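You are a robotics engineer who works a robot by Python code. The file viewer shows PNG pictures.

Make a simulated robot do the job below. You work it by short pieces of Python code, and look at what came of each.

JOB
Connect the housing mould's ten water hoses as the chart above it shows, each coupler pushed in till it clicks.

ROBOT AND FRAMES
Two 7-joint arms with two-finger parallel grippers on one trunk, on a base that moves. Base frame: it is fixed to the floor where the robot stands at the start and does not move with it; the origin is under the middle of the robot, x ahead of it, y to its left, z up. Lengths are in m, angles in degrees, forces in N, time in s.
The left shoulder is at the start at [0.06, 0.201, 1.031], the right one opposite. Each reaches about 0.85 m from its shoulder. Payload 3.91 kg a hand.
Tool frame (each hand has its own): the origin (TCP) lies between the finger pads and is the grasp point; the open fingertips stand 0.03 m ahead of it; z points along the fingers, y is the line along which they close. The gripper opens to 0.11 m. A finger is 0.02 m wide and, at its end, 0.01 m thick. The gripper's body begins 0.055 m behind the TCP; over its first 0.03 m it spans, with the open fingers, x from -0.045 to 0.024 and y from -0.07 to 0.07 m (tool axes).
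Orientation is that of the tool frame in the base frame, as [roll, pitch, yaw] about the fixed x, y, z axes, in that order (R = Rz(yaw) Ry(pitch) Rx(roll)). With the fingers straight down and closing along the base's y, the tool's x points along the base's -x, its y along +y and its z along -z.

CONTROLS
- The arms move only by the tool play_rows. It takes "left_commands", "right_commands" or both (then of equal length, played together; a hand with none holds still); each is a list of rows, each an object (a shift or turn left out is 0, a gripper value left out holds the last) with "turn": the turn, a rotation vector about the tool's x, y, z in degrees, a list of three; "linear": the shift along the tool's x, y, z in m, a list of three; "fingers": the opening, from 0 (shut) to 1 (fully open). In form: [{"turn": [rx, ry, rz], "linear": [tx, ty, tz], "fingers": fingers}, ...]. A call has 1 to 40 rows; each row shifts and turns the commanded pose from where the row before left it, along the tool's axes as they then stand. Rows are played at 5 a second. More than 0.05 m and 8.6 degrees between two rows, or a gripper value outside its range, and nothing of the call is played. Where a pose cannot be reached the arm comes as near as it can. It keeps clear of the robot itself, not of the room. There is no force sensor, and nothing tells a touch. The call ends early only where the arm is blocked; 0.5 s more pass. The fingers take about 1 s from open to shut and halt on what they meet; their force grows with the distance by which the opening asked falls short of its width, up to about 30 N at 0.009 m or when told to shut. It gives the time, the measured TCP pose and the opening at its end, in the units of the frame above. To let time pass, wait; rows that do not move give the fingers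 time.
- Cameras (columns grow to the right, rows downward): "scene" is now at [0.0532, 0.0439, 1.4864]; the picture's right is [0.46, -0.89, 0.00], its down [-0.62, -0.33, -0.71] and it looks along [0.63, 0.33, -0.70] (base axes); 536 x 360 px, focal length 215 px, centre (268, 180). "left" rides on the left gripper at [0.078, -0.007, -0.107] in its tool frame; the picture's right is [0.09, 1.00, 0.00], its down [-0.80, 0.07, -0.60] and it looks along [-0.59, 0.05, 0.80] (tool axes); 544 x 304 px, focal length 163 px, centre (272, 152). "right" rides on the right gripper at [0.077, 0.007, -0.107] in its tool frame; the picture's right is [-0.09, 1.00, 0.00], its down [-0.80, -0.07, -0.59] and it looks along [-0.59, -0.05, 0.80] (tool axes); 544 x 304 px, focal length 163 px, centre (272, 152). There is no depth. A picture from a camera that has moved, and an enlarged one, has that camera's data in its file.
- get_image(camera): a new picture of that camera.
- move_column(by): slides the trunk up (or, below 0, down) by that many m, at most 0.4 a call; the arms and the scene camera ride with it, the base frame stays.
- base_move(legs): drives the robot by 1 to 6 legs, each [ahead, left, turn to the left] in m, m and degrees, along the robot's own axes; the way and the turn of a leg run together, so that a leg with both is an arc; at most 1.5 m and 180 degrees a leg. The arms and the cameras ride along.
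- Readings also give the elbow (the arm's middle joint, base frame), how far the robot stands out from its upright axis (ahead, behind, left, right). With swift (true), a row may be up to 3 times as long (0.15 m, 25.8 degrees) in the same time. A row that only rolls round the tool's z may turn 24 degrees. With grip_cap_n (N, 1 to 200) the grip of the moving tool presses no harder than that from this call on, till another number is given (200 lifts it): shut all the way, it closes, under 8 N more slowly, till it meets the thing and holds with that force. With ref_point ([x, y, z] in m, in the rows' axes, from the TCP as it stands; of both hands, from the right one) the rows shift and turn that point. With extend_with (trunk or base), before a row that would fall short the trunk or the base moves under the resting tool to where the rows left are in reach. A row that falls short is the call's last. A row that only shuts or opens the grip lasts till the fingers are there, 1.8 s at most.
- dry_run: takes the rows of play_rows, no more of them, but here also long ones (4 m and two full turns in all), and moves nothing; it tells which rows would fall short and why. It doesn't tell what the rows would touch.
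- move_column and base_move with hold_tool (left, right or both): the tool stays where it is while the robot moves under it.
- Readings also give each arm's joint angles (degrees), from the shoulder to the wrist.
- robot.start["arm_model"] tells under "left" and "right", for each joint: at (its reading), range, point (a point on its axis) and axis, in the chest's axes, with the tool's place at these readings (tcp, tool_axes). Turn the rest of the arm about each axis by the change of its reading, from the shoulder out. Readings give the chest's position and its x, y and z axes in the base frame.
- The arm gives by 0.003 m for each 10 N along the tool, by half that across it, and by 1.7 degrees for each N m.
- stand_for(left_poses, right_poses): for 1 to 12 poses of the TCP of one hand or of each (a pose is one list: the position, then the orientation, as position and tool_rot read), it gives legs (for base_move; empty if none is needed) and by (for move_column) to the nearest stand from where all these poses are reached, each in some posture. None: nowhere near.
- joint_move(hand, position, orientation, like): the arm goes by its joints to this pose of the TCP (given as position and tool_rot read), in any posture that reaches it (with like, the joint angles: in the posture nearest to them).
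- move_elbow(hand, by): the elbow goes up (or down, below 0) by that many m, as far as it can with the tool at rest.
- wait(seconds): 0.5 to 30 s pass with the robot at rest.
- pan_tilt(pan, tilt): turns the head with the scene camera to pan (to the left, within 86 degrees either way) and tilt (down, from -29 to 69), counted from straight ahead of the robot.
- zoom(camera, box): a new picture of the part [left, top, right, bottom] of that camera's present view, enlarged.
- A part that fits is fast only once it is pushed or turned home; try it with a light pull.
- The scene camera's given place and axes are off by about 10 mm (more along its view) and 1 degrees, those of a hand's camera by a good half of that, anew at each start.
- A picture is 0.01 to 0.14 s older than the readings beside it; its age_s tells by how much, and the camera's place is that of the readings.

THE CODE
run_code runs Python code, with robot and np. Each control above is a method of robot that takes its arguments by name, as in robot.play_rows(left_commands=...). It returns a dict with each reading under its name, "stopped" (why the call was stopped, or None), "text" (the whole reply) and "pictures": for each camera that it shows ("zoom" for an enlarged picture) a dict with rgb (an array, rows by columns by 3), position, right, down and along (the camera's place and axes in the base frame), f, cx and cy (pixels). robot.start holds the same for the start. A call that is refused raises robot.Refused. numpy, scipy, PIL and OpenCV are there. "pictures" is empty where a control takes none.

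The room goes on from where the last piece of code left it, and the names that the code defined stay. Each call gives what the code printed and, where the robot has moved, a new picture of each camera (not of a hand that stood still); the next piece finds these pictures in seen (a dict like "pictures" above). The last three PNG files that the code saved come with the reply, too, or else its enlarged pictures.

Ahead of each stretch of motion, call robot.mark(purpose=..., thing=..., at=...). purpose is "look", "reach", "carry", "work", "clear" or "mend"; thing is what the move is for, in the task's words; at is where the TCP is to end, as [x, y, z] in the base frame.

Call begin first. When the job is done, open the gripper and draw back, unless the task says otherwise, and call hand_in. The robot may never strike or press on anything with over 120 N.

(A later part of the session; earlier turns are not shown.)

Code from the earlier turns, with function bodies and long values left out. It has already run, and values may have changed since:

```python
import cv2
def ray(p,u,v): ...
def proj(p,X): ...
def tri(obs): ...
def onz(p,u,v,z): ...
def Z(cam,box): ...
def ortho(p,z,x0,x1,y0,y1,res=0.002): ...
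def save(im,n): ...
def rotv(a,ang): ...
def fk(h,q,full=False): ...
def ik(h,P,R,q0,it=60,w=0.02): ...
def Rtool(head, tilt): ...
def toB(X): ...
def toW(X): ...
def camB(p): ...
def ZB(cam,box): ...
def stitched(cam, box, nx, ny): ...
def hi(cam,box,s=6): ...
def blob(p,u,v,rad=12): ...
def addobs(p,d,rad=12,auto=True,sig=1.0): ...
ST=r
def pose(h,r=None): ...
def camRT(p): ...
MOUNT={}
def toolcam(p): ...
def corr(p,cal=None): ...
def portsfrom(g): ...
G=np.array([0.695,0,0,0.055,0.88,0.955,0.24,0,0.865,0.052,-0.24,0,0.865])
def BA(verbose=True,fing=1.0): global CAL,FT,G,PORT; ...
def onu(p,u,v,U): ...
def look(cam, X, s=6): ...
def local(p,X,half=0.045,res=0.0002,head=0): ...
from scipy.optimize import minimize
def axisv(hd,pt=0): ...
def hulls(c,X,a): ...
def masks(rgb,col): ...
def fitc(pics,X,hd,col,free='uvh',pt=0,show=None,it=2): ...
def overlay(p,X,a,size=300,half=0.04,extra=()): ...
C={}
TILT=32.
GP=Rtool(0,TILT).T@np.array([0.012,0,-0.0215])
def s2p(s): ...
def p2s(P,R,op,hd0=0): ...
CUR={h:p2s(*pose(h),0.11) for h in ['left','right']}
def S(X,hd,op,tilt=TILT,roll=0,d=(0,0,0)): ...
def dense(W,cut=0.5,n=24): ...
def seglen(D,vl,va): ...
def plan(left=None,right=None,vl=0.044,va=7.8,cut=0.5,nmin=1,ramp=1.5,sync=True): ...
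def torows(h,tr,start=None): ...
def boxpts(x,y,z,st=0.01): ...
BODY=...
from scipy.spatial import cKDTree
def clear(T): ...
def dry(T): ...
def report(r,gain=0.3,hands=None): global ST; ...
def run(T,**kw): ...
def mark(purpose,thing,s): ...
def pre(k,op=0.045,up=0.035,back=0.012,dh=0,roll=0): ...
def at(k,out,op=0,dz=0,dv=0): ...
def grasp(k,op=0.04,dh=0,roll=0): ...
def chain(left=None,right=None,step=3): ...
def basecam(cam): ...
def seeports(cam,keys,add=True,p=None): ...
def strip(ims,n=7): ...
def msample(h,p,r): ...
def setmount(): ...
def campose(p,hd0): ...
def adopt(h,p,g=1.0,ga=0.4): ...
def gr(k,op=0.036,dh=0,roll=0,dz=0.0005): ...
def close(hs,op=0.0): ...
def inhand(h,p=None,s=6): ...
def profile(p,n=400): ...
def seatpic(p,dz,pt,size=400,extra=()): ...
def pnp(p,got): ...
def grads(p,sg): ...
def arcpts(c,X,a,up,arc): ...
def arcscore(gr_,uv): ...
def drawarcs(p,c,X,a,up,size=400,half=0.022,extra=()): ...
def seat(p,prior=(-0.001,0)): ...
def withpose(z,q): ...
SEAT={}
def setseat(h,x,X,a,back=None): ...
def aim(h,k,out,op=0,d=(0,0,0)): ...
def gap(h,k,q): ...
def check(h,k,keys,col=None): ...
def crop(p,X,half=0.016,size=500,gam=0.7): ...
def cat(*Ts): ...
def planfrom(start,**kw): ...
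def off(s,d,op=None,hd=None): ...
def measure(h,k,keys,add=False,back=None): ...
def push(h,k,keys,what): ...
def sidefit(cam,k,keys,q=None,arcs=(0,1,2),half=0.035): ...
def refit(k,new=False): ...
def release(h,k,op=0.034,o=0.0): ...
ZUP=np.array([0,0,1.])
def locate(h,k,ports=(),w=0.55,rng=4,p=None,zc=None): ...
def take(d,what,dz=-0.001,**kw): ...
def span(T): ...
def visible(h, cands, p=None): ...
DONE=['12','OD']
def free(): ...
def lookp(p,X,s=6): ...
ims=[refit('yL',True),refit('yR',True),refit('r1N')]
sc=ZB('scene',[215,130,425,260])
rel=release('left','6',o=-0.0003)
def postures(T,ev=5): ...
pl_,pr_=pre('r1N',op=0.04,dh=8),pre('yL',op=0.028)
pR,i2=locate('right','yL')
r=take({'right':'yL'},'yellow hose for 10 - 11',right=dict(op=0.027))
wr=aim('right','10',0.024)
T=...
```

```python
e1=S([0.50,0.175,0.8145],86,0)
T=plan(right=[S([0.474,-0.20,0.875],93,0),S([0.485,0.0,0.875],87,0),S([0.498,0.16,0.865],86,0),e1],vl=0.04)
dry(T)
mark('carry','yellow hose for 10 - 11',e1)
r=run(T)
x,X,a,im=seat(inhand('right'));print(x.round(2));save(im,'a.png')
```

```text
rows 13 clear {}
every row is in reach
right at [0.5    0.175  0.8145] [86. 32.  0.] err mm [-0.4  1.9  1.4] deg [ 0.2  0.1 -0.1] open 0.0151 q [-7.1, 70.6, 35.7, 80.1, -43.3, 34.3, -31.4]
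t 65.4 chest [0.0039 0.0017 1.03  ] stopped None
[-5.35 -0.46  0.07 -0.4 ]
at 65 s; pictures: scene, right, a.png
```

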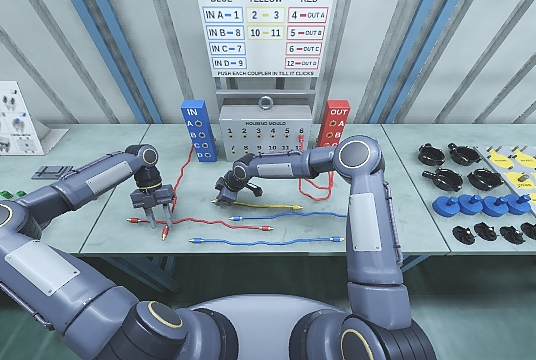

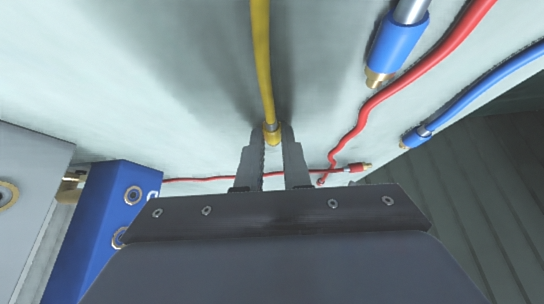

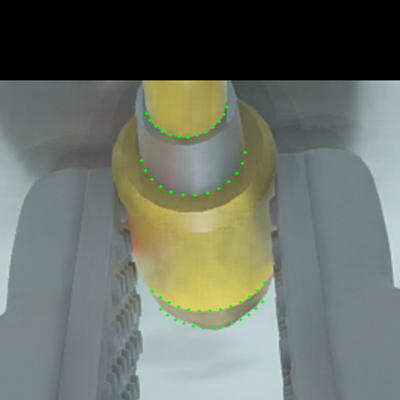

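```python
s=CUR['right'].copy();s2=off(s,[0,0,-0.0068],op=0.026)
mark('mend','yellow hose for 10 - 11',s2)
r=run({'right':np.array([off(s,0,op=0.026),s2,off(s2,0,op=0)])})
x,X,a,im=seat(inhand('right'));print(x.round(2));save(im,'a.png');setseat('right',x,X,a)
```

```text
right at [0.5    0.175  0.8077] [86. 32.  0.] err mm [-0.4  2.6  1.7] deg [-0.1  0.1 -0.2] open 0.0151 q [-7.0, 71.2, 35.4, 80.0, -43.5, 33.8, -31.6]
t 66.8 chest [0.0038 0.0018 1.03  ] stopped None
[ 0.55 -0.58  0.14 -0.12]
at 67 s; pictures: scene, right, a.png
```

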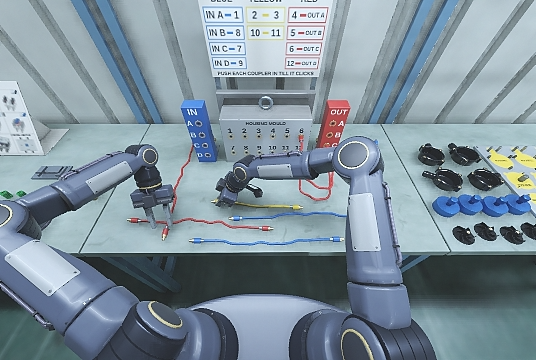

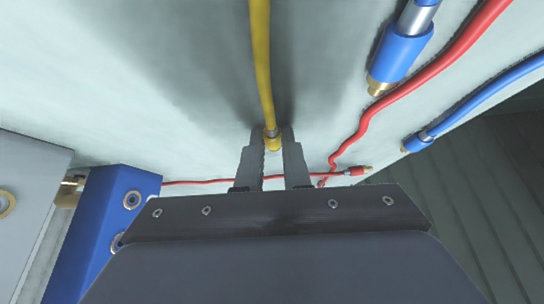

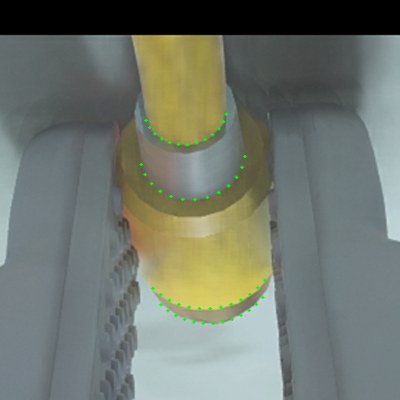

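```python
wr=aim('right','10',0.024)
T=plan(right=[S([0.545,0.15,0.86],65,0),S([0.64,0.04,0.865],12,0),wr],vl=0.04);dry(T)
mark('carry','yellow hose coupler to socket 10',wr);r=run(T)
qR,HR,im=measure('right','10',visible('right',free()));save(im,'a.png')
```

```text
rows 13 clear {'r-mould': (0.045, 12)}
every row is in reach
right at [ 0.6705 -0.0242  0.8607] [ 0.7 32.6  0. ] err mm [-1.9  2.2  0.5] deg [0.2 0.1 0.1] open 0.0151 q [-27.8, 58.7, -13.8, 75.6, -38.9, 26.4, 48.6]
t 69.8 chest [0.0041 0.0017 1.0303] stopped None
7 dmm [0.9 0.5] area 74; 8 dmm [0.8 0.6] area 73; ID dmm [1.6 0.3] area 76; OB dmm [ 1.2 -9.8] area 190; 
pnp right [-0.1  3.1 -1. ] [-0.15 -0.21 -1.25] res 7.1
seat [ 0.51 -0.53  0.2   0.06]
right adopt [-0.8 -0.2  5.6] [ 0.55  0.26 -1.18]
right 10 sleeve vs home mm (in,left,up) [-24.8  -0.1   5.6] ang [ 0.6  0.8 -1.2]
at 70 s; pictures: scene, right, a.png
```

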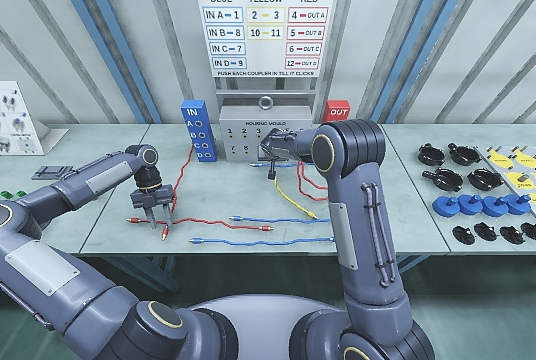

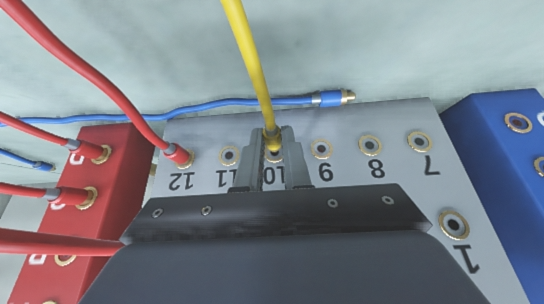

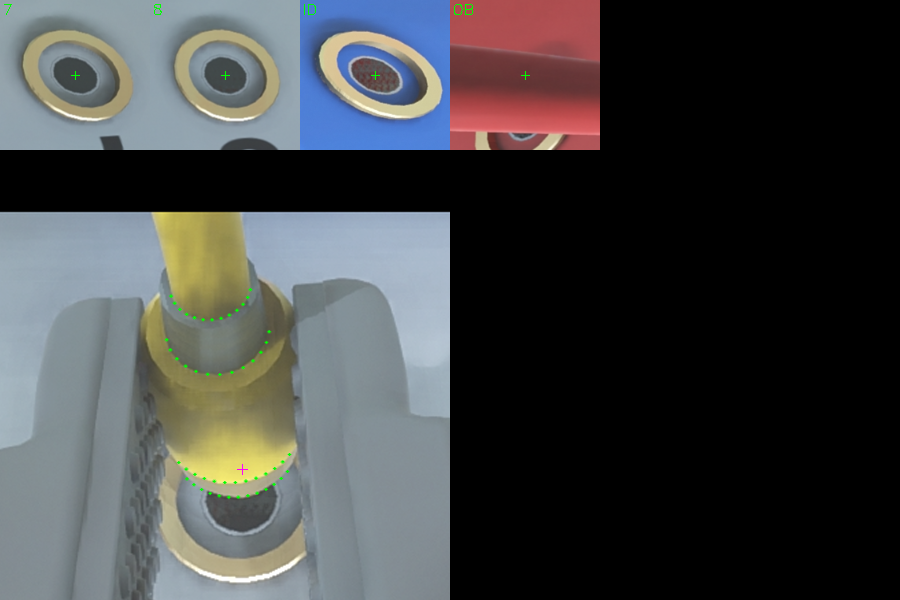

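```python
_seeports=seeports
def seeports(cam,keys,add=True,p=None):
    p=p or basecam(cam);got,ims=_seeports(cam,keys,False,p)
    return got,ims
_pnp=pnp
def pnp(p,got):
    got=dict(got)
    while True:
        q=_pnp(p,got);er={}
        for k,(z,_,u,v,s) in got.items():
            c=corr(withpose(z,q));er[k]=np.linalg.norm(proj(c,PORT[k])-[u,v])/s
            c0=corr(z);d=np.linalg.norm(proj(c0,PORT[k])-[u,v])/c0['f']*((PORT[k]-c0['position'])@c0['along'])
            if d>0.007:er[k]+=100
        if not er or max(er.values())<2.0:return q
        k=max(er,key=er.get);print('drop',k);got.pop(k)
qR,HR,im=measure('right','10',['11','9','8','7','1','ID']);adopt('right',qR,1,0.8);save(im,'a.png')
```

```text
11 dmm [0.9 0.8] area 70; 9 dmm [0.7 0.7] area 72; 8 dmm [0.8 0.6] area 73; 7 dmm [0.9 0.5] area 74; 1 dmm [0.9 0.6] area 87; ID dmm [1.6 0.3] area 76; 
pnp right [-0.3 -0.7 -0.2] [-0.01 -0.14  0.05] res 0.4
seat [ 0.51 -0.53  0.19  0.06]
right adopt [-0.7  0.7 -4.1] [-0.22  0.02  0.89]
right 10 sleeve vs home mm (in,left,up) [-25.5   0.5   1.4] ang [0.2 0.8 0.1]
right adopt [0. 0. 0.] [-0.07  0.    0.27]
at 70 s; pictures: a.png
```

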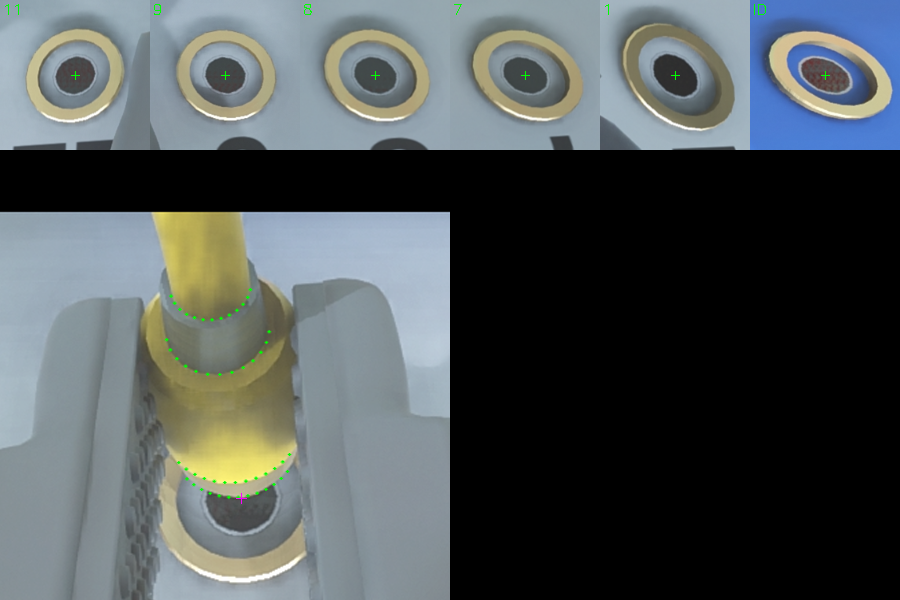

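```python
qR,im,e=push('right','10',['11','9','8','7','1'],'yellow hose coupler into socket 10');save(im,'a.png')
def top(u0=0.3,u1=0.75,v0=-0.4,v1=0.3,res=0.0008,name='b.png'):
    p=basecam('scene');uv=proj(corr(p),np.array([[u,v,0.806] for u in(u0,u1) for v in(v0,v1)]))
    a=np.maximum(uv.min(0)-2,0);b=np.minimum(uv.max(0)+2,[536,360]);sc=ZB('scene',[*a,*b]);sc['cam']='scene';save(ortho(corr(sc),0.8075,u0,u1,v0,v1,res),name)
top()
```

```text
right at [ 0.6917 -0.024   0.8607] [ 0.7 32.5  0. ] err mm [2.2 0.5 0.8] deg [-0.2 -0.4  0.1] open 0.0151 q [-24.6, 61.6, -10.9, 68.3, -37.1, 30.4, 44.3]
t 72.1 chest [0.0057 0.0015 1.031 ] stopped None
11 dmm [1.  0.1] area 67; 9 dmm [-0.3  0.2] area 69; 8 dmm [-0.9  0.2] area 71; 7 dmm [-1.4  0.2] area 72; 1 dmm [-2.2 -0.8] area 87; 
pnp right [-0.4 -0.2 -1.8] [-0.04  0.    0.  ] res 0.4
seat [ 0.51  2.07  0.15 -0.21]
right 10 sleeve vs home mm (in,left,up) [-1.5  0.1 -0.3] ang [-0.   0.1  0.2]
at 72 s; pictures: scene, right, a.png, b.png
```

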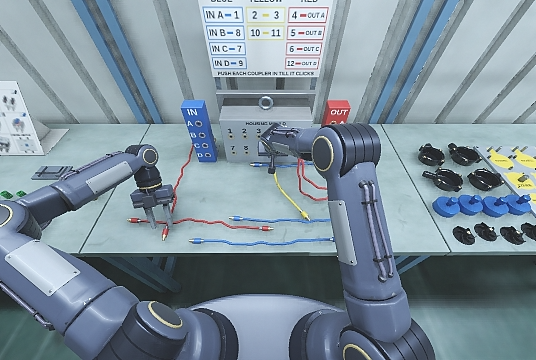

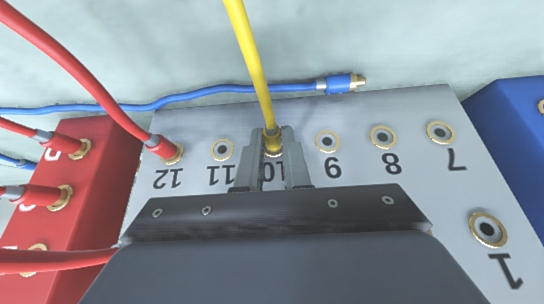

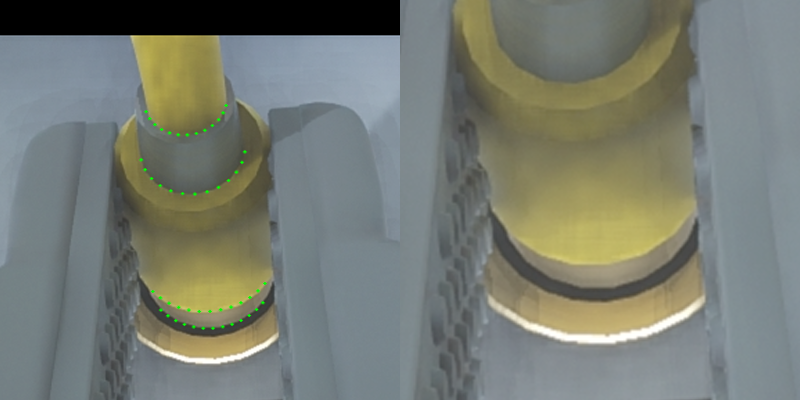

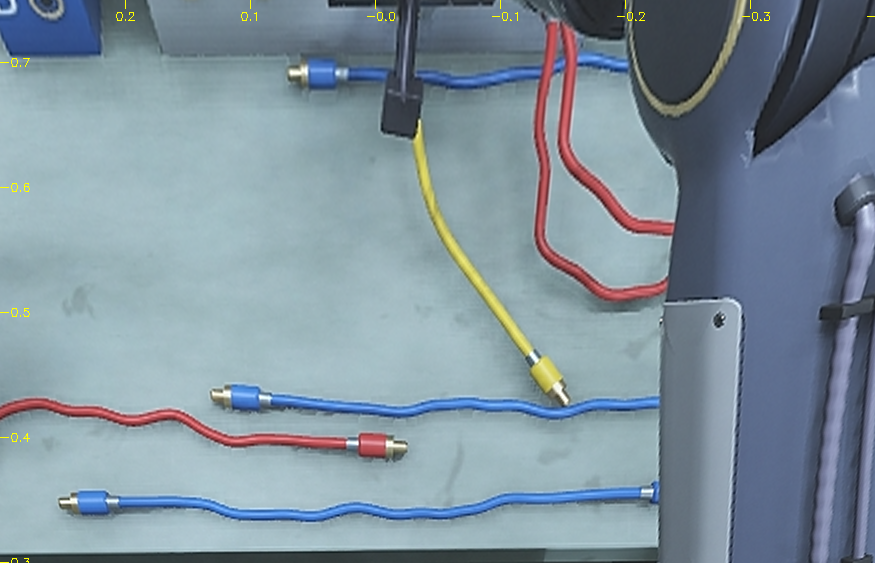

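```python
mark('work','yellow hose coupler into socket 10',aim('right','10',0))
r=run({'right':np.array([aim('right','10',o) for o in [-0.003,-0.008]])})
q,H,im,e=check('right','10',['11','9','8','7','1']);save(np.hstack([im,crop(withpose(H,q),PORT['10'],size=400)]),'a.png')
```

```text
right at [ 0.7025 -0.0239  0.8607] [ 0.7 32.5  0. ] err mm [-9.3  1.2  0.5] deg [-0.3 -1.5 -0.1] open 0.0151 q [-23.8, 62.4, -9.7, 66.2, -36.3, 32.7, 42.6]
t 72.8 chest [0.0006 0.0022 1.0296] stopped None
11 dmm [0.5 0.4] area 67; 9 dmm [-0.3  0.4] area 69; 8 dmm [-0.6  0.4] area 71; 7 dmm [-0.8  0.3] area 72; 1 dmm [-1.2 -0.1] area 89; 
pnp right [-0.  -0.4 -1. ] [-0.01 -0.01  0.02] res 0.4
seat [ 0.51  2.03  0.15 -0.23]
right 10 sleeve vs home mm (in,left,up) [-1.3  0.2  0.1] ang [-0.1 -0.9 -0.1]
at 73 s; pictures: scene, a.png
```

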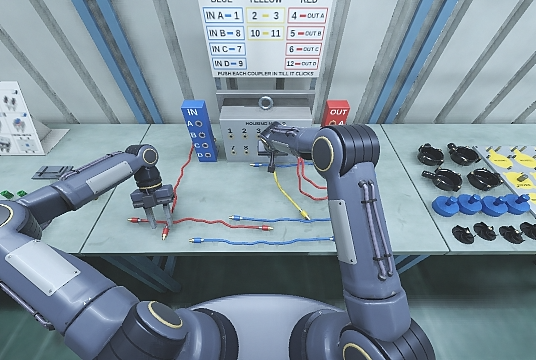

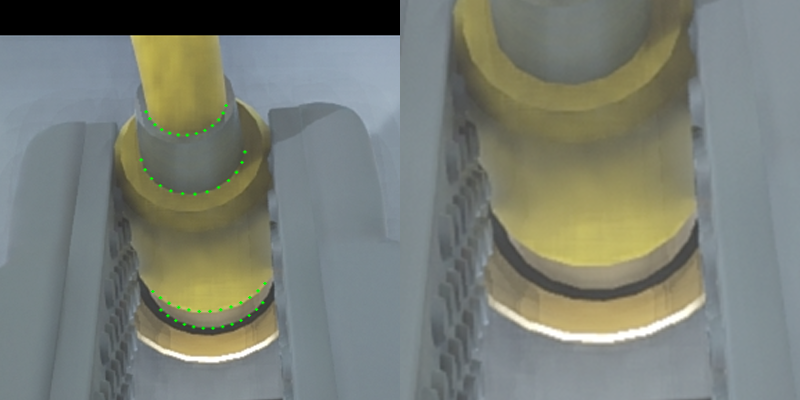

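```python
rel=release('right','10',o=0.0013)
mark('clear','yellow hose coupler in socket 10',rel[-1]);run({'right':rel});DONE.append('10')
C['yR']=('yellow',np.array([0.448,-0.138,0.8088]),-147.)
im=refit('yR',True);save(im,'a.png')
for dh in [0,12]:
    pr_=pre('yR',op=0.03,dh=dh)
    T=plan(right=[off(CUR['right'],[-0.035,0,0.055]),S([0.56,-0.10,0.95],-60,0.03),off(pr_,[0.01,0,0.06],hd=pr_[3]+12),pr_])
    dry(cat(T,{'right':np.array([gr('yR',dh=dh,dz=-0.003)])}))
postures(T)
```

```text
right at [ 0.6932 -0.024   0.8607] [ 0.7 32.5  0. ] err mm [ 0.2 -0.1  0.3] deg [-0.  -0.  -0.2] open 0.0341 q [-25.0, 61.7, -11.5, 68.5, -37.3, 30.0, 44.7]
t 73.6 chest [0.0047 0.0016 1.0313] stopped None
yR [ 0.4494 -0.1361  0.8088] -143.5
rows 22 clear {'r-table': (0.045, 21), 'r-mould': (0.03, 0)}
every row is in reach
rows 21 clear {'r-table': (0.045, 20), 'r-mould': (0.029, 0)}
every row is in reach
right 4 [  0.62  -0.06   0.93 -24.33] [-41.  52. -25.  81. -35.  41.  72.] elb [ 0.26 -0.11  1.29] 0.0
right 9 [  0.56  -0.1    0.94 -61.92] [-49.  54. -35.  81. -26.  60.  99.] elb [ 0.24 -0.08  1.29] 0.0
right 14 [  0.5   -0.12   0.92 -99.52] [-48.  59. -40.  78. -13.  75. 124.] elb [ 0.26 -0.06  1.27] 0.0
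right 19 [   0.46   -0.13    0.84 -131.48] [-42.  66. -41.  79.   1.  77. 145.] elb [ 0.29 -0.05  1.23] 0.2
at 74 s; pictures: scene, right, a.png
```

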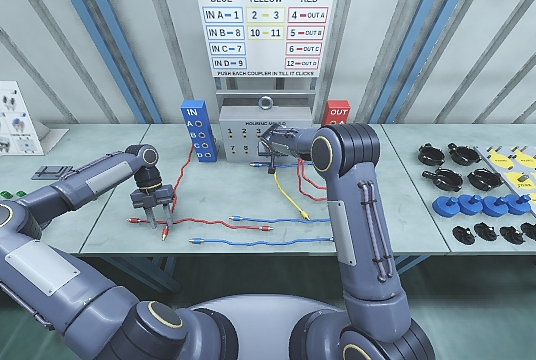

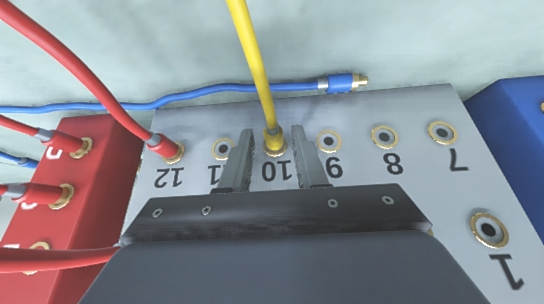

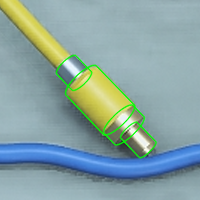

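```python
pr_=pre('yR',op=0.03,dh=0)
T=plan(right=[off(CUR['right'],[-0.04,0.003,0.06]),S([0.55,-0.07,0.96],-60,0.03),off(pr_,[0.005,0,0.06],hd=pr_[3]+12),pr_]);dry(T)
mark('reach','free end of the yellow hose',pr_);r=run(T)
pR,i2=locate('right','yR');save(i2,'a.png')
q,im=sidefit('scene','10',[],basecam('scene'),half=0.04);q,im2=sidefit('scene','6',[],q,half=0.04);q,im3=sidefit('scene','12',[],q,half=0.04);save(np.hstack([im,im2,im3]),'b.png')
```

```text
rows 21 clear {'r-mould': (0.03, 0)}
every row is in reach
right at [ 0.459  -0.1289  0.8438] [-143.5   32.     0. ] err mm [0.5 1.  0.4] deg [-0.1  0.4 -0.3] open 0.0311 q [-38.7, 66.5, -41.8, 75.2, 5.4, 82.0, 152.2]
t 78.2 chest [0.0043 0.0017 1.0311] stopped None
yR along,side,head,pitch [ 5.9 -1.9  5.3 -8.5] score 12.7 -> [ 0.4462 -0.1363  0.811 ]
right adopt [0.2 1.5 1.1] [ 0.03  0.37 -0.18]
10 out mm 1.2 pitch -0.6 -1.5 score 3.3
6 out mm 7.8 pitch 4.3 1.5 score 1.9
12 out mm 7.8 pitch -2.0 1.5 score 2.2
at 78 s; pictures: scene, right, a.png, b.png
```

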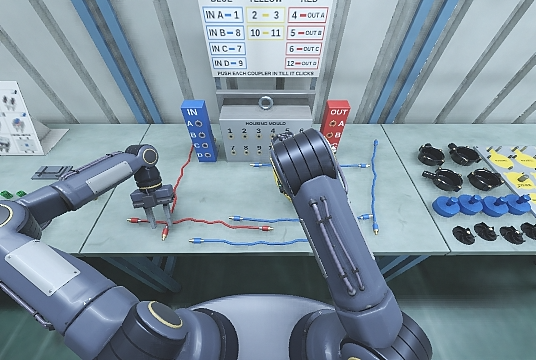

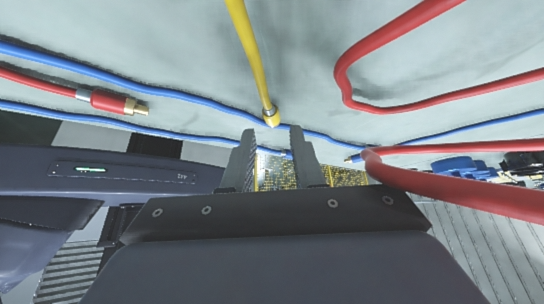

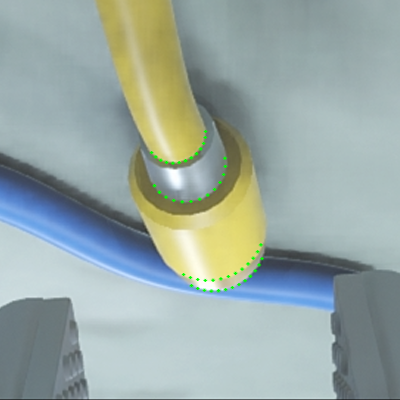

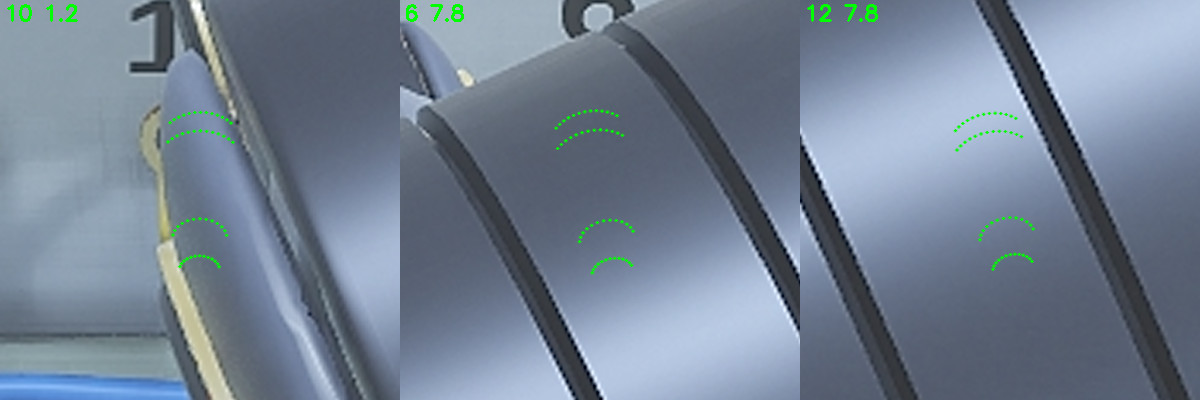

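```python
def gr(k,op=0.036,dh=0,roll=0,dz=0.0005,tilt=TILT): _,X,hd=C[k];return S(X,hd+dh,op,tilt=tilt,roll=roll,d=(0,0,dz))
r=take({'right':'yR'},'free end of the yellow hose',dz=-0.0015,right=dict(op=0.029,tilt=28))
ROLL={'left':0,'right':0}
def aim(h,k,out,op=0,d=(0,0,0)):
    Xin,a,pt=SEAT[h];yaw=np.degrees(G[2]);s=S(PORT[k],yaw,op,tilt=TILT-pt,roll=ROLL[h])
    P,R=s2p(s);s[:3]=PORT[k]-axisv(yaw)*(0.017+out)-R@(Xin-GP)+d;return s
def plugged_clear(h,s,keys=None):
    P,R=s2p(s);pts=np.vstack([BODY,boxpts((-.01,.01),(-.025,.025),(-.055,.028),0.005)])@R.T+P;t=cKDTree(pts);out={}
    for k in keys or DONE:
        c=np.array([PORT[k]+[-a,0,-3*max(a-0.037,0)**2] for a in np.arange(0,0.11,0.005)])
        d=t.query(c)[0]-np.where(np.arange(0,0.11,0.005)<0.03,0.0085,0.005)
        if d.min()<0.03:out[k]=round(float(d.min()),3)
    return out
for ro in [0,-15,-25,-32]:
    ROLL['right']=ro;s=aim('right','11',0);print(ro,plugged_clear('right',s),clear({'right':[s]}),(s2p(s)[0]-0.2*s2p(s)[1][:,2]).round(3))
```

```text
right at [ 0.4462 -0.1363  0.8095] [-138.2   28.     0. ] err mm [-0.5  1.1  1.8] deg [-0.4  0.   0. ] open 0.0152 q [-39.8, 65.4, -40.9, 84.4, 4.9, 69.1, 148.7]
t 79.6 chest [0.002  0.0026 1.0299] stopped None
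right seat [-1.08 -3.05 -0.06  0.26]
0 {'12': 0.02, '6': -0.002, '10': 0.021} {'r-mould': (0.023, 0)} [ 0.568 -0.079  1.047]
-15 {'12': 0.019, '6': -0.002, '10': 0.019} {'r-mould': (0.024, 0)} [ 0.567 -0.031  1.04 ]
-25 {'12': 0.02, '6': 0.007, '10': 0.016} {'r-mould': (0.024, 0)} [ 0.567 -0.001  1.029]
-32 {'12': 0.021, '6': 0.017, '10': 0.012} {'r-mould': (0.024, 0)} [0.567 0.019 1.018]
at 80 s; pictures: scene, right, seat.png
```

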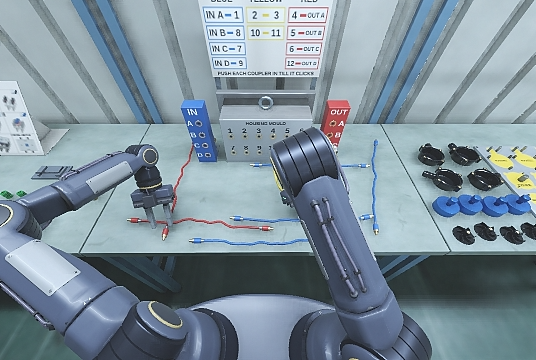

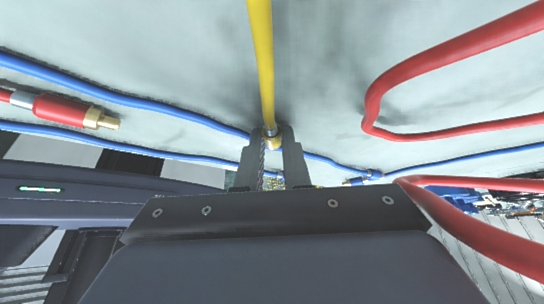

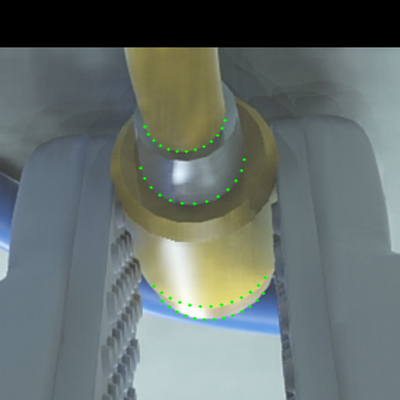

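```python
ROLL['right']=-30
wr=aim('right','11',0.024)
T=plan(right=[S([0.455,-0.125,0.855],-122,0,tilt=30),S([0.53,-0.088,0.87],-65,0,tilt=33,roll=-14),S([0.615,-0.076,0.865],-12,0,tilt=35,roll=-30),wr],vl=0.035)
dry(cat(T,{'right':np.array([aim('right','11',-0.008)])}))
for s in T['right'][::2]:print(s[:6].round(3),plugged_clear('right',s))
```

```text
rows 21 clear {'r-mould': (0.016, 20)}
every row is in reach
[   0.448   -0.135    0.817 -135.65    28.317    0.   ] {}
[   0.459   -0.124    0.847 -120.886   29.841   -1.032] {}
[   0.477   -0.114    0.858 -105.703   30.826   -4.113] {}
[  0.496  -0.105   0.863 -90.662  31.648  -7.701] {}
[  0.517  -0.096   0.866 -75.714  32.397 -11.518] {}
[  0.538  -0.089   0.868 -60.848  33.083 -15.531] {}
[  0.561  -0.084   0.868 -46.064  33.706 -19.749] {}
[  0.584  -0.08    0.867 -31.342  34.266 -24.121] {}
[  0.613  -0.078   0.865 -16.53   34.772 -28.123] {'10': 0.023}
[  0.66   -0.077   0.862  -1.922  35.038 -30.   ] {'12': 0.025, '6': 0.023, '10': 0.018}
at 80 s; pictures: scene
```

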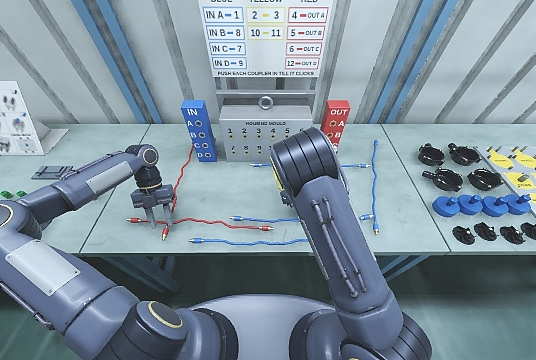

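```python
mark('carry','yellow hose coupler to socket 11',wr);r=run(T)
print(visible('right',free()))
qR,HR,im=measure('right','11',visible('right',free()));save(im,'a.png')
```

```text
right at [ 0.6718 -0.0775  0.8618] [  0.7  35.  -30. ] err mm [-0.4 -0.3 -0.2] deg [-0.3  0.3 -0.1] open 0.0152 q [-38.7, 67.5, -28.4, 73.1, -53.0, 39.3, 54.8]
t 84.0 chest [0.0033 0.0023 1.031 ] stopped None
['7', 'OB', 'OA']
7 dmm [-2.  -0.7] area 92; OB dmm [2.7 0.2] area 66; OA dmm [-2.  3.] area 91; 
pnp right [-0.5 -0.3 -0.4] [0.09 0.32 0.11] res 12.7
drop OB
pnp right [ 0.6 -1.  -0.2] [0.06 0.25 0.36] res 0.6
seat [-1.1  -3.08 -0.13  0.44]
right adopt [ 1.3 -0.7 -1.4] [-0.13  0.17  0.31]
right 11 sleeve vs home mm (in,left,up) [-22.7  -0.8  -1.4] ang [ -0.1   3.2 -29.7]
at 84 s; pictures: scene, right, a.png
```

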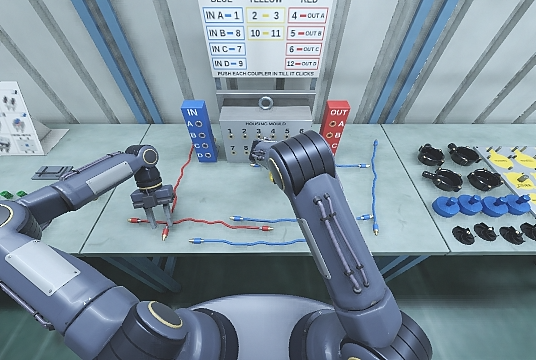

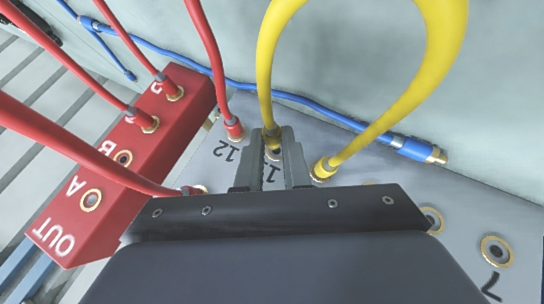

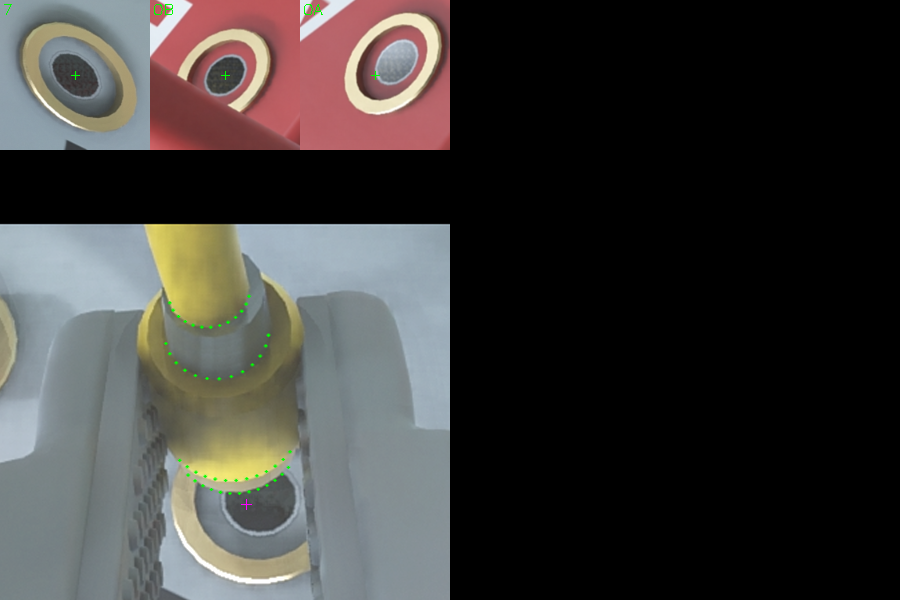

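```python
ax0=axisv(np.degrees(G[2]));ey0=np.cross(ZUP,ax0)
def circ(c,X,r,h,n=48):
    t=np.linspace(0,2*np.pi,n);return proj(c,X-ax0*h+r*(np.outer(np.cos(t),ey0)+np.outer(np.sin(t),ZUP)))
p=basecam('right');z=lookp(p,PORT['7'],4);c=corr(z);gs=grads(z,1.0)
g,_=seeports('right',['7'],p=p);zz,_,u,v,_s=g['7'];o,d=ray(corr(zz),u,v);X7=o+d*((PORT['7']-o)@ax0)/(d@ax0)
sc=[(round(arcscore(gs,circ(c,X7,r/1000,h/1000)),2),round(r,1),round(h,1)) for r in np.arange(4,14,0.1) for h in np.arange(0,4,0.2)]
for lo,hi_ in [(4,5.2),(5.2,7),(8,10.8),(10.8,14)]:print(sorted([s for s in sc if lo<=s[1]<hi_])[-3:])
```

```text
7 dmm [-2.  -0.7] area 92; 
[(np.float64(2.82), np.float64(4.8), np.float64(0.2)), (np.float64(2.98), np.float64(4.9), np.float64(0.0)), (np.float64(3.0), np.float64(4.8), np.float64(0.0))]
[(np.float64(1.82), np.float64(5.2), np.float64(0.6)), (np.float64(1.92), np.float64(5.2), np.float64(0.2)), (np.float64(1.95), np.float64(5.2), np.float64(0.4))]
[(np.float64(2.62), np.float64(9.0), np.float64(1.2)), (np.float64(2.63), np.float64(9.0), np.float64(1.0)), (np.float64(2.66), np.float64(9.1), np.float64(1.0))]
[(np.float64(2.82), np.float64(12.2), np.float64(0.6)), (np.float64(2.85), np.float64(12.3), np.float64(0.8)), (np.float64(2.88), np.float64(12.3), np.float64(0.6))]
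at 84 s; pictures: 434_zoom.png, 435_zoom.png
```

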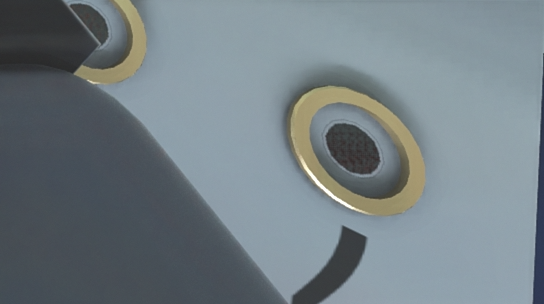

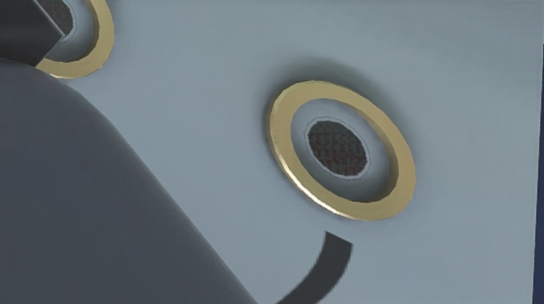

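```python
RINGS=[(0.00485,0.0),(0.00905,0.001),(0.0123,0.0007)]
def seeports(cam,keys,add=False,p=None):
    p=p or basecam(cam);ims=[];got={}
    for k in keys:
        c=corr(p);X=PORT[k];sz=c['f']/((X-c['position'])@c['along'])
        s=float(np.clip(5500/sz,2,6));q=lookp(p,X,s);c=corr(q)
        rings=RINGS[1:] if k in DONE else RINGS
        base=[circ(c,X,r,h) for r,h in rings];px=sz*s/1000
        g1=grads(q,0.45*px);g0=grads(q,1.0)
        f=lambda d,g:-sum(arcscore(g,b+d*px) for b in base)
        best=min((f(np.array([a,b]),g1),a,b) for a in np.arange(-5,5.1,0.6) for b in np.arange(-5,5.1,0.6))
        x0=np.array(best[1:]);r_=minimize(f,x0,args=(g0,),method='Nelder-Mead',options=dict(initial_simplex=np.vstack([x0,x0+np.eye(2)*0.3]),xatol=0.01,fatol=1e-3))
        u,v=proj(c,X)+r_.x*px;m=int(18*px);kk=150/(2*m)
        im=cv2.warpAffine(q['rgb'],np.array([[kk,0,74.5-kk*(u-.5)],[0,kk,74.5-kk*(v-.5)]]),(150,150),flags=cv2.INTER_LINEAR)
        for b in base:
            for w in ((b+r_.x*px-[u,v])*kk+74.5)[::3]:cv2.circle(im,tuple(np.round(w*16).astype(int).tolist()),10,(0,255,0),-1,cv2.LINE_AA,4)
        cv2.putText(im,k,(2,14),0,0.5,(0,255,0),1);ims.append(im)
        print(k,r_.x.round(1),round(-r_.fun,1),end='; ')
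        got[k]=({a:q[a] for a in q if a!='rgb'},k,u,v,0.17*s+0.0001*sz*s)
    print();return got,ims
qR,HR,im=measure('right','11',['11','7','8','OB','OA','OC','10','12']);save(im,'a.png')
```

```text
11 [0.5 0.5] 6.1; 7 [-2.  -0.8] 8.5; 8 [-1.2 -0.4] 6.1; OB [2.7 0.2] 8.8; OA [ 3.3 -0.4] 9.3; OC [2.3 0.8] 4.7; 10 [-0.1  0.2] 4.5; 12 [1.  0.7] 4.7; 
pnp right [-0.3 -0.4 -2.1] [-0.   -0.09  0.  ] res 0.3
seat [-1.11 -3.09 -0.13  0.45]
right adopt [-1.7 -1.   2. ] [-0.28  0.19 -0.36]
right 11 sleeve vs home mm (in,left,up) [-24.4  -1.7   0.6] ang [ -0.4   3.4 -30.1]
at 84 s; pictures: a.png
```

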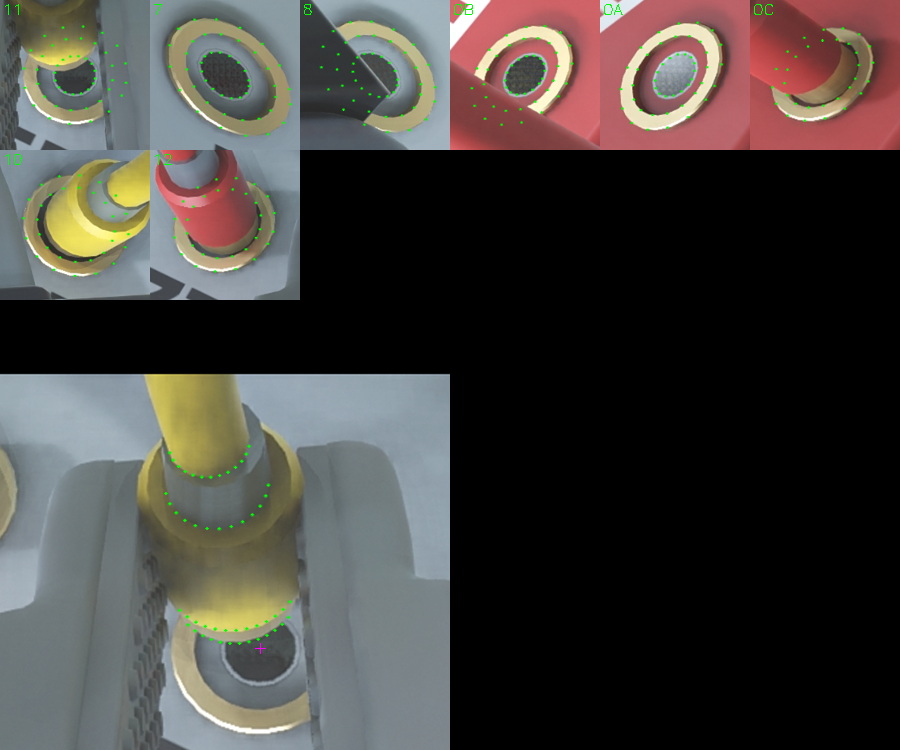

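```python
qR,im,e=push('right','11',['7','OB','OA','OC','12'],'yellow hose coupler into socket 11');save(im,'a.png')
```

```text
right at [ 0.693  -0.0772  0.8618] [  0.7  35.1 -30. ] err mm [ 3.6  1.4 -0.5] deg [0.1 0.1 0.1] open 0.0151 q [-35.5, 69.7, -26.4, 66.3, -51.5, 41.2, 50.3]
t 86.0 chest [0.0041 0.0023 1.0316] stopped None
7 [ 0.1 -0.8] 6.8; OB [3.6 0. ] 10.4; OA [ 4.1 -0.5] 8.7; OC [3.2 0.5] 4.7; 12 [2.  0.4] 4.4; 
pnp right [-1.2  0.1 -1.4] [ 0.02 -0.14  0.03] res 0.4
seat [-0.68 -0.36 -0.11  0.11]
right 11 sleeve vs home mm (in,left,up) [ 0.7 -0.3 -0.3] ang [  0.    3.3 -29.9]
at 86 s; pictures: scene, right, a.png
```

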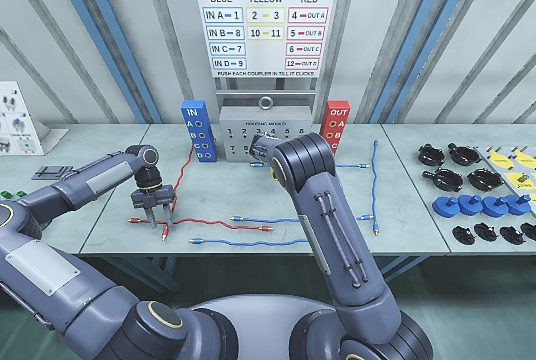

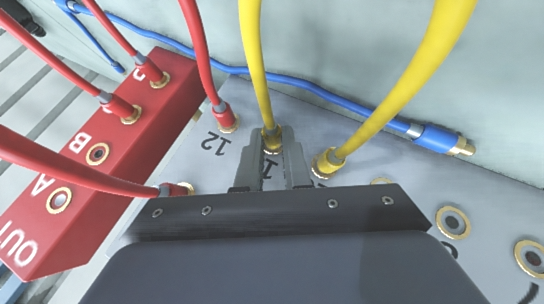

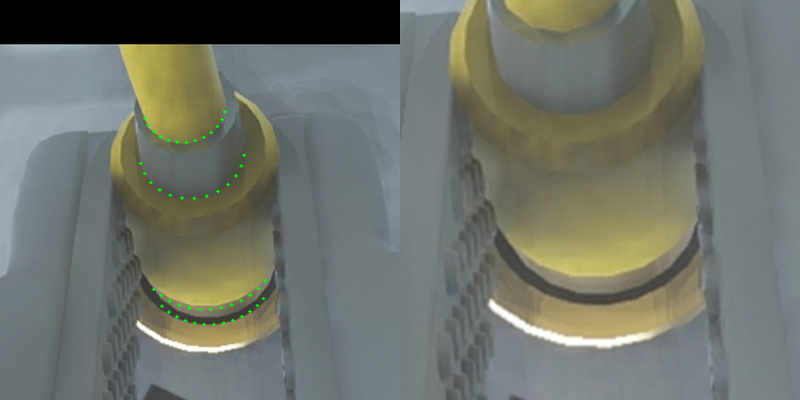

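```python
DONE.append('11')
pL,i1=locate('left','r1N');save(i1,'a.png')
sc=basecam('scene');c=corr(sc)
for uv in [(207,0),(326,0),(212,77),(320,77)]:print(onu(c,*uv,0.86))
rel=release('right','11',o=-0.0003)
lk=S([0.835,-0.335,1.125],24,0.04,tilt=88,roll=-88)
T=planfrom({'right':rel[-1]},right=[off(rel[-1],[-0.04,0.028,0.05]),S([0.60,-0.12,1.06],0,0.04,tilt=48,roll=-45),S([0.70,-0.42,1.12],12,0.04,tilt=72,roll=-72),lk])
dry(cat({'right':rel},T));postures(T,4)
P,R=s2p(lk);Rm,tm=MOUNT['right'];cc=dict(position=P+R@tm,right=R@Rm[:,0],down=R@Rm[:,1],along=R@Rm[:,2],f=163.1,cx=272,cy=152);print(cc['position'],proj(cc,np.array([[0.87,-0.12,0.8],[0.95,-0.12,0.8],[0.92,0.1,0.8]])))
for s in T['right'][:8]:print(plugged_clear('right',s))
```

```text
r1N along,side,head,pitch [ 3.   0.2 -3.  -3.7] score 11.5 -> [0.3747 0.3387 0.8099]
left adopt [-2.  -0.8 -1.3] [0.31 0.5  0.15]
[0.86   0.1761 1.3289]
[ 0.86   -0.1707  1.3311]
[0.86   0.2055 1.1051]
[ 0.86   -0.1963  1.108 ]
rows 20 clear {'r-mould': (0.024, 1), 'r-OUT': (0.033, 19)}
every row is in reach
right 3 [ 0.63 -0.08  0.97  0.38] [-50.  55. -33.  84. -58.  44.  54.] elb [ 0.24 -0.07  1.29] 0.0
right 7 [ 0.63 -0.21  1.07  3.56] [ -57.   41.  -55.  103. -101.   27.   71.] elb [ 0.18 -0.11  1.34] 0.1
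right 11 [ 0.69 -0.35  1.11 10.42] [  36.   29.   35.   97. -163.   30.   60.] elb [ 0.2  -0.39  1.28] 0.1
right 15 [ 0.8  -0.36  1.12 20.56] [  46.   58.   65.   61. -163.   -7.    9.] elb [ 0.26 -0.45  1.13] 0.2
right 17 [ 0.84 -0.34  1.12 24.  ] [  35.   63.   58.   42. -163.  -23.    6.] elb [ 0.31 -0.41  1.12] 0.1
[ 0.7415 -0.4548  1.1152] [[443.364  168.1424]
 [422.2656 136.3803]
 [382.8695 183.3051]]
{'12': 0.03, '6': 0.023, '10': 0.013, '11': -0.002}
{'10': 0.023}
{}
{}
{}
{}
{}
{}
at 86 s; pictures: scene, a.png
```

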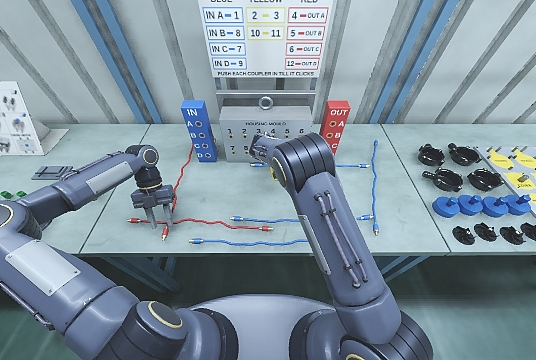

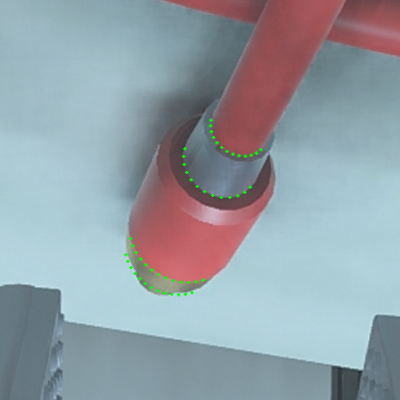

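```python
lk=S([0.82,-0.44,1.03],20,0.04,tilt=52,roll=-42)
T=planfrom({'right':rel[-1]},right=[off(rel[-1],[-0.04,0.028,0.05]),S([0.60,-0.12,1.06],0,0.04,tilt=40,roll=-35),S([0.66,-0.46,1.05],10,0.04,tilt=46,roll=-40),lk])
r=dry(cat({'right':rel},T));postures(T,4)
P,R=s2p(lk);cc=dict(position=P+R@tm,right=R@Rm[:,0],down=R@Rm[:,1],along=R@Rm[:,2],f=163.1,cx=272,cy=152);print(cc['position'],proj(cc,np.array([[0.87,-0.12,0.8],[0.95,-0.12,0.8],[0.92,0.1,0.8]])))
assert 'every row is in reach' in r['text'] and min(v[0] for k,v in clear(T).items())>0.02
mark('clear','yellow hose coupler in socket 11',T['right'][3]);run({'right':rel})
mark('look','second yellow hose, behind the mould',lk);r=run(T)
z=ZB('right',[380,90,544,250]);save(cv2.resize(z['rgb'],None,fx=2,fy=2,interpolation=cv2.INTER_CUBIC),'a.png')
```

```text
rows 19 clear {'r-mould': (0.024, 1)}
every row is in reach
right 3 [ 0.63 -0.08  0.98  0.36] [-47.  52. -29.  82. -54.  47.  49.] elb [ 0.25 -0.09  1.29] 0.0
right 7 [ 0.62 -0.23  1.05  3.19] [-44.  32. -38.  96. -67.  35.  41.] elb [ 0.19 -0.18  1.34] 0.0
right 11 [ 0.66 -0.39  1.05  8.84] [-16.  28. -34.  90. -68.  10.  20.] elb [ 0.22 -0.26  1.33] 0.1
right 15 [ 0.81 -0.44  1.03 19.09] [ 27.  51.  25.  49. -51.  19. -36.] elb [ 0.3  -0.38  1.19] 0.1
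right 16 [ 0.82 -0.44  1.03 20.  ] [ 27.  55.  29.  44. -50.  21. -42.] elb [ 0.31 -0.38  1.17] 0.2
[ 0.6718 -0.4734  1.0406] [[483.3842 140.742 ]
 [431.1159 136.4345]
 [488.4496 192.7894]]
right at [ 0.6961 -0.0772  0.8618] [  0.7  35.1 -30. ] err mm [ 0.3  2.1 -1.3] deg [ 0.4 -0.5  0.1] open 0.0341 q [-35.1, 69.9, -25.9, 65.6, -51.0, 41.8, 49.4]
t 87.1 chest [0.0031 0.0011 1.0322] stopped None
right at [ 0.82 -0.44  1.03] [ 20.  52. -42.] err mm [ 1.1  0.4 -3.4] deg [-0.1 -0.3  0.1] open 0.039 q [25.8, 54.2, 26.3, 44.3, -47.6, 20.0, -41.7]
t 91.6 chest [0.0021 0.001  1.0304] stopped None
at 92 s; pictures: scene, right, a.png
```

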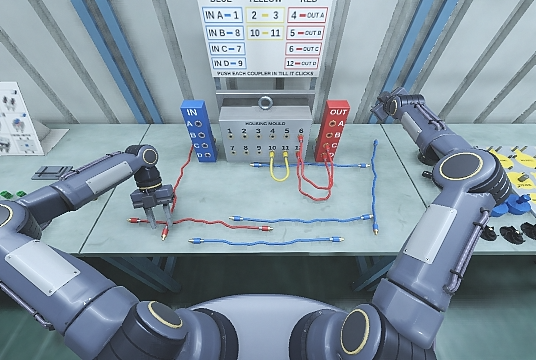

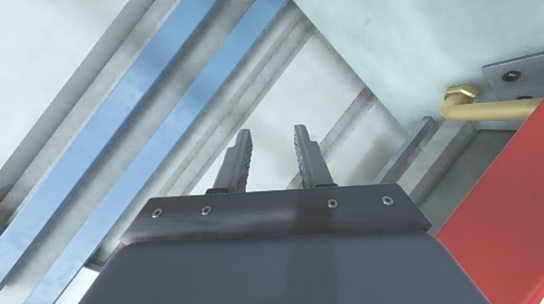

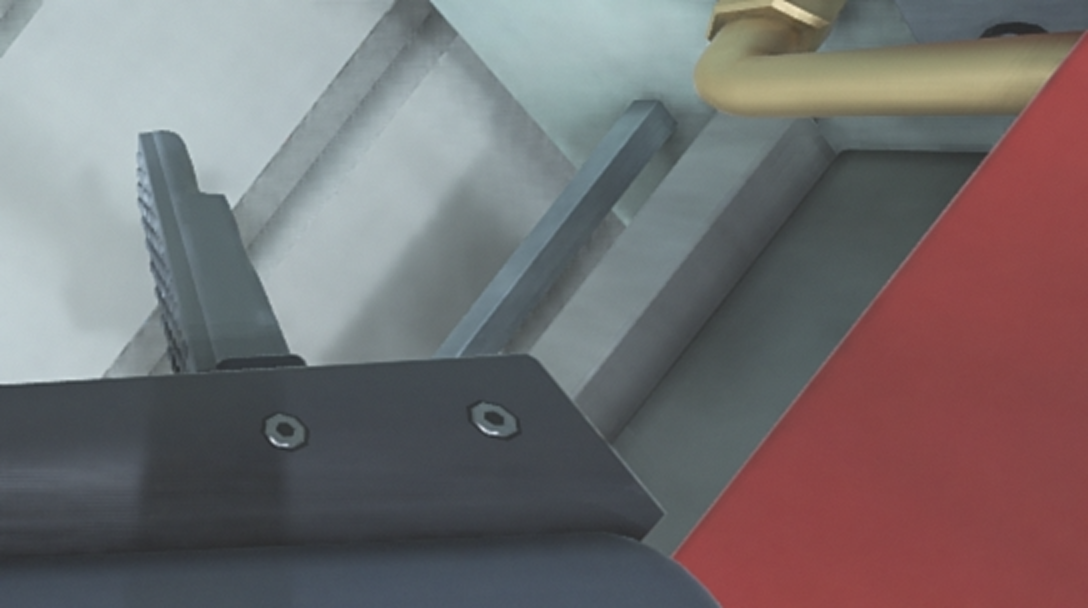

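```python
z['cam']='right';c=corr(z)
for nm,uv in dict(post1=(638,100),post2=(663,100),post3=(676,122),plateback=(715,113),platefront=(815,118),block=(838,150),edge1=(430,0),edge2=(570,160),edge3=(628,222)).items():
    print(nm,onz(c,uv[0]/2,uv[1]/2,0.8003))
```

```text
post1 [ 0.9295 -0.196   0.8003]
post2 [ 0.9186 -0.1955  0.8003]
post3 [ 0.92   -0.1783  0.8003]
plateback [ 0.9015 -0.1851  0.8003]
platefront [ 0.8684 -0.1812  0.8003]
block [ 0.8677 -0.1594  0.8003]
edge1 [ 0.9959 -0.2882  0.8003]
edge2 [ 0.9931 -0.1401  0.8003]
edge3 [ 0.9892 -0.0744  0.8003]
at 92 s; pictures: none, as the robot has not moved
```

```python
z=ZB('left',[300,120,544,304]);save(cv2.resize(z['rgb'],None,fx=2,fy=2,interpolation=cv2.INTER_CUBIC),'a.png')
z=ZB('left',[0,70,260,304]);save((255*(cv2.resize(z['rgb'],None,fx=2,fy=2,interpolation=cv2.INTER_CUBIC)/255.)**0.6).astype(np.uint8),'b.png')
robot.mark(purpose='look',thing='second yellow hose',at=[float(x) for x in toW(s2p(CUR['right'])[0])])
r=robot.pan_tilt(pan=-86,tilt=30)
pr=hi('scene',[0,0,536,360],2);save(pr['rgb'],'c.png')
```

```text
at 94 s; pictures: scene, a.png, b.png, c.png
```

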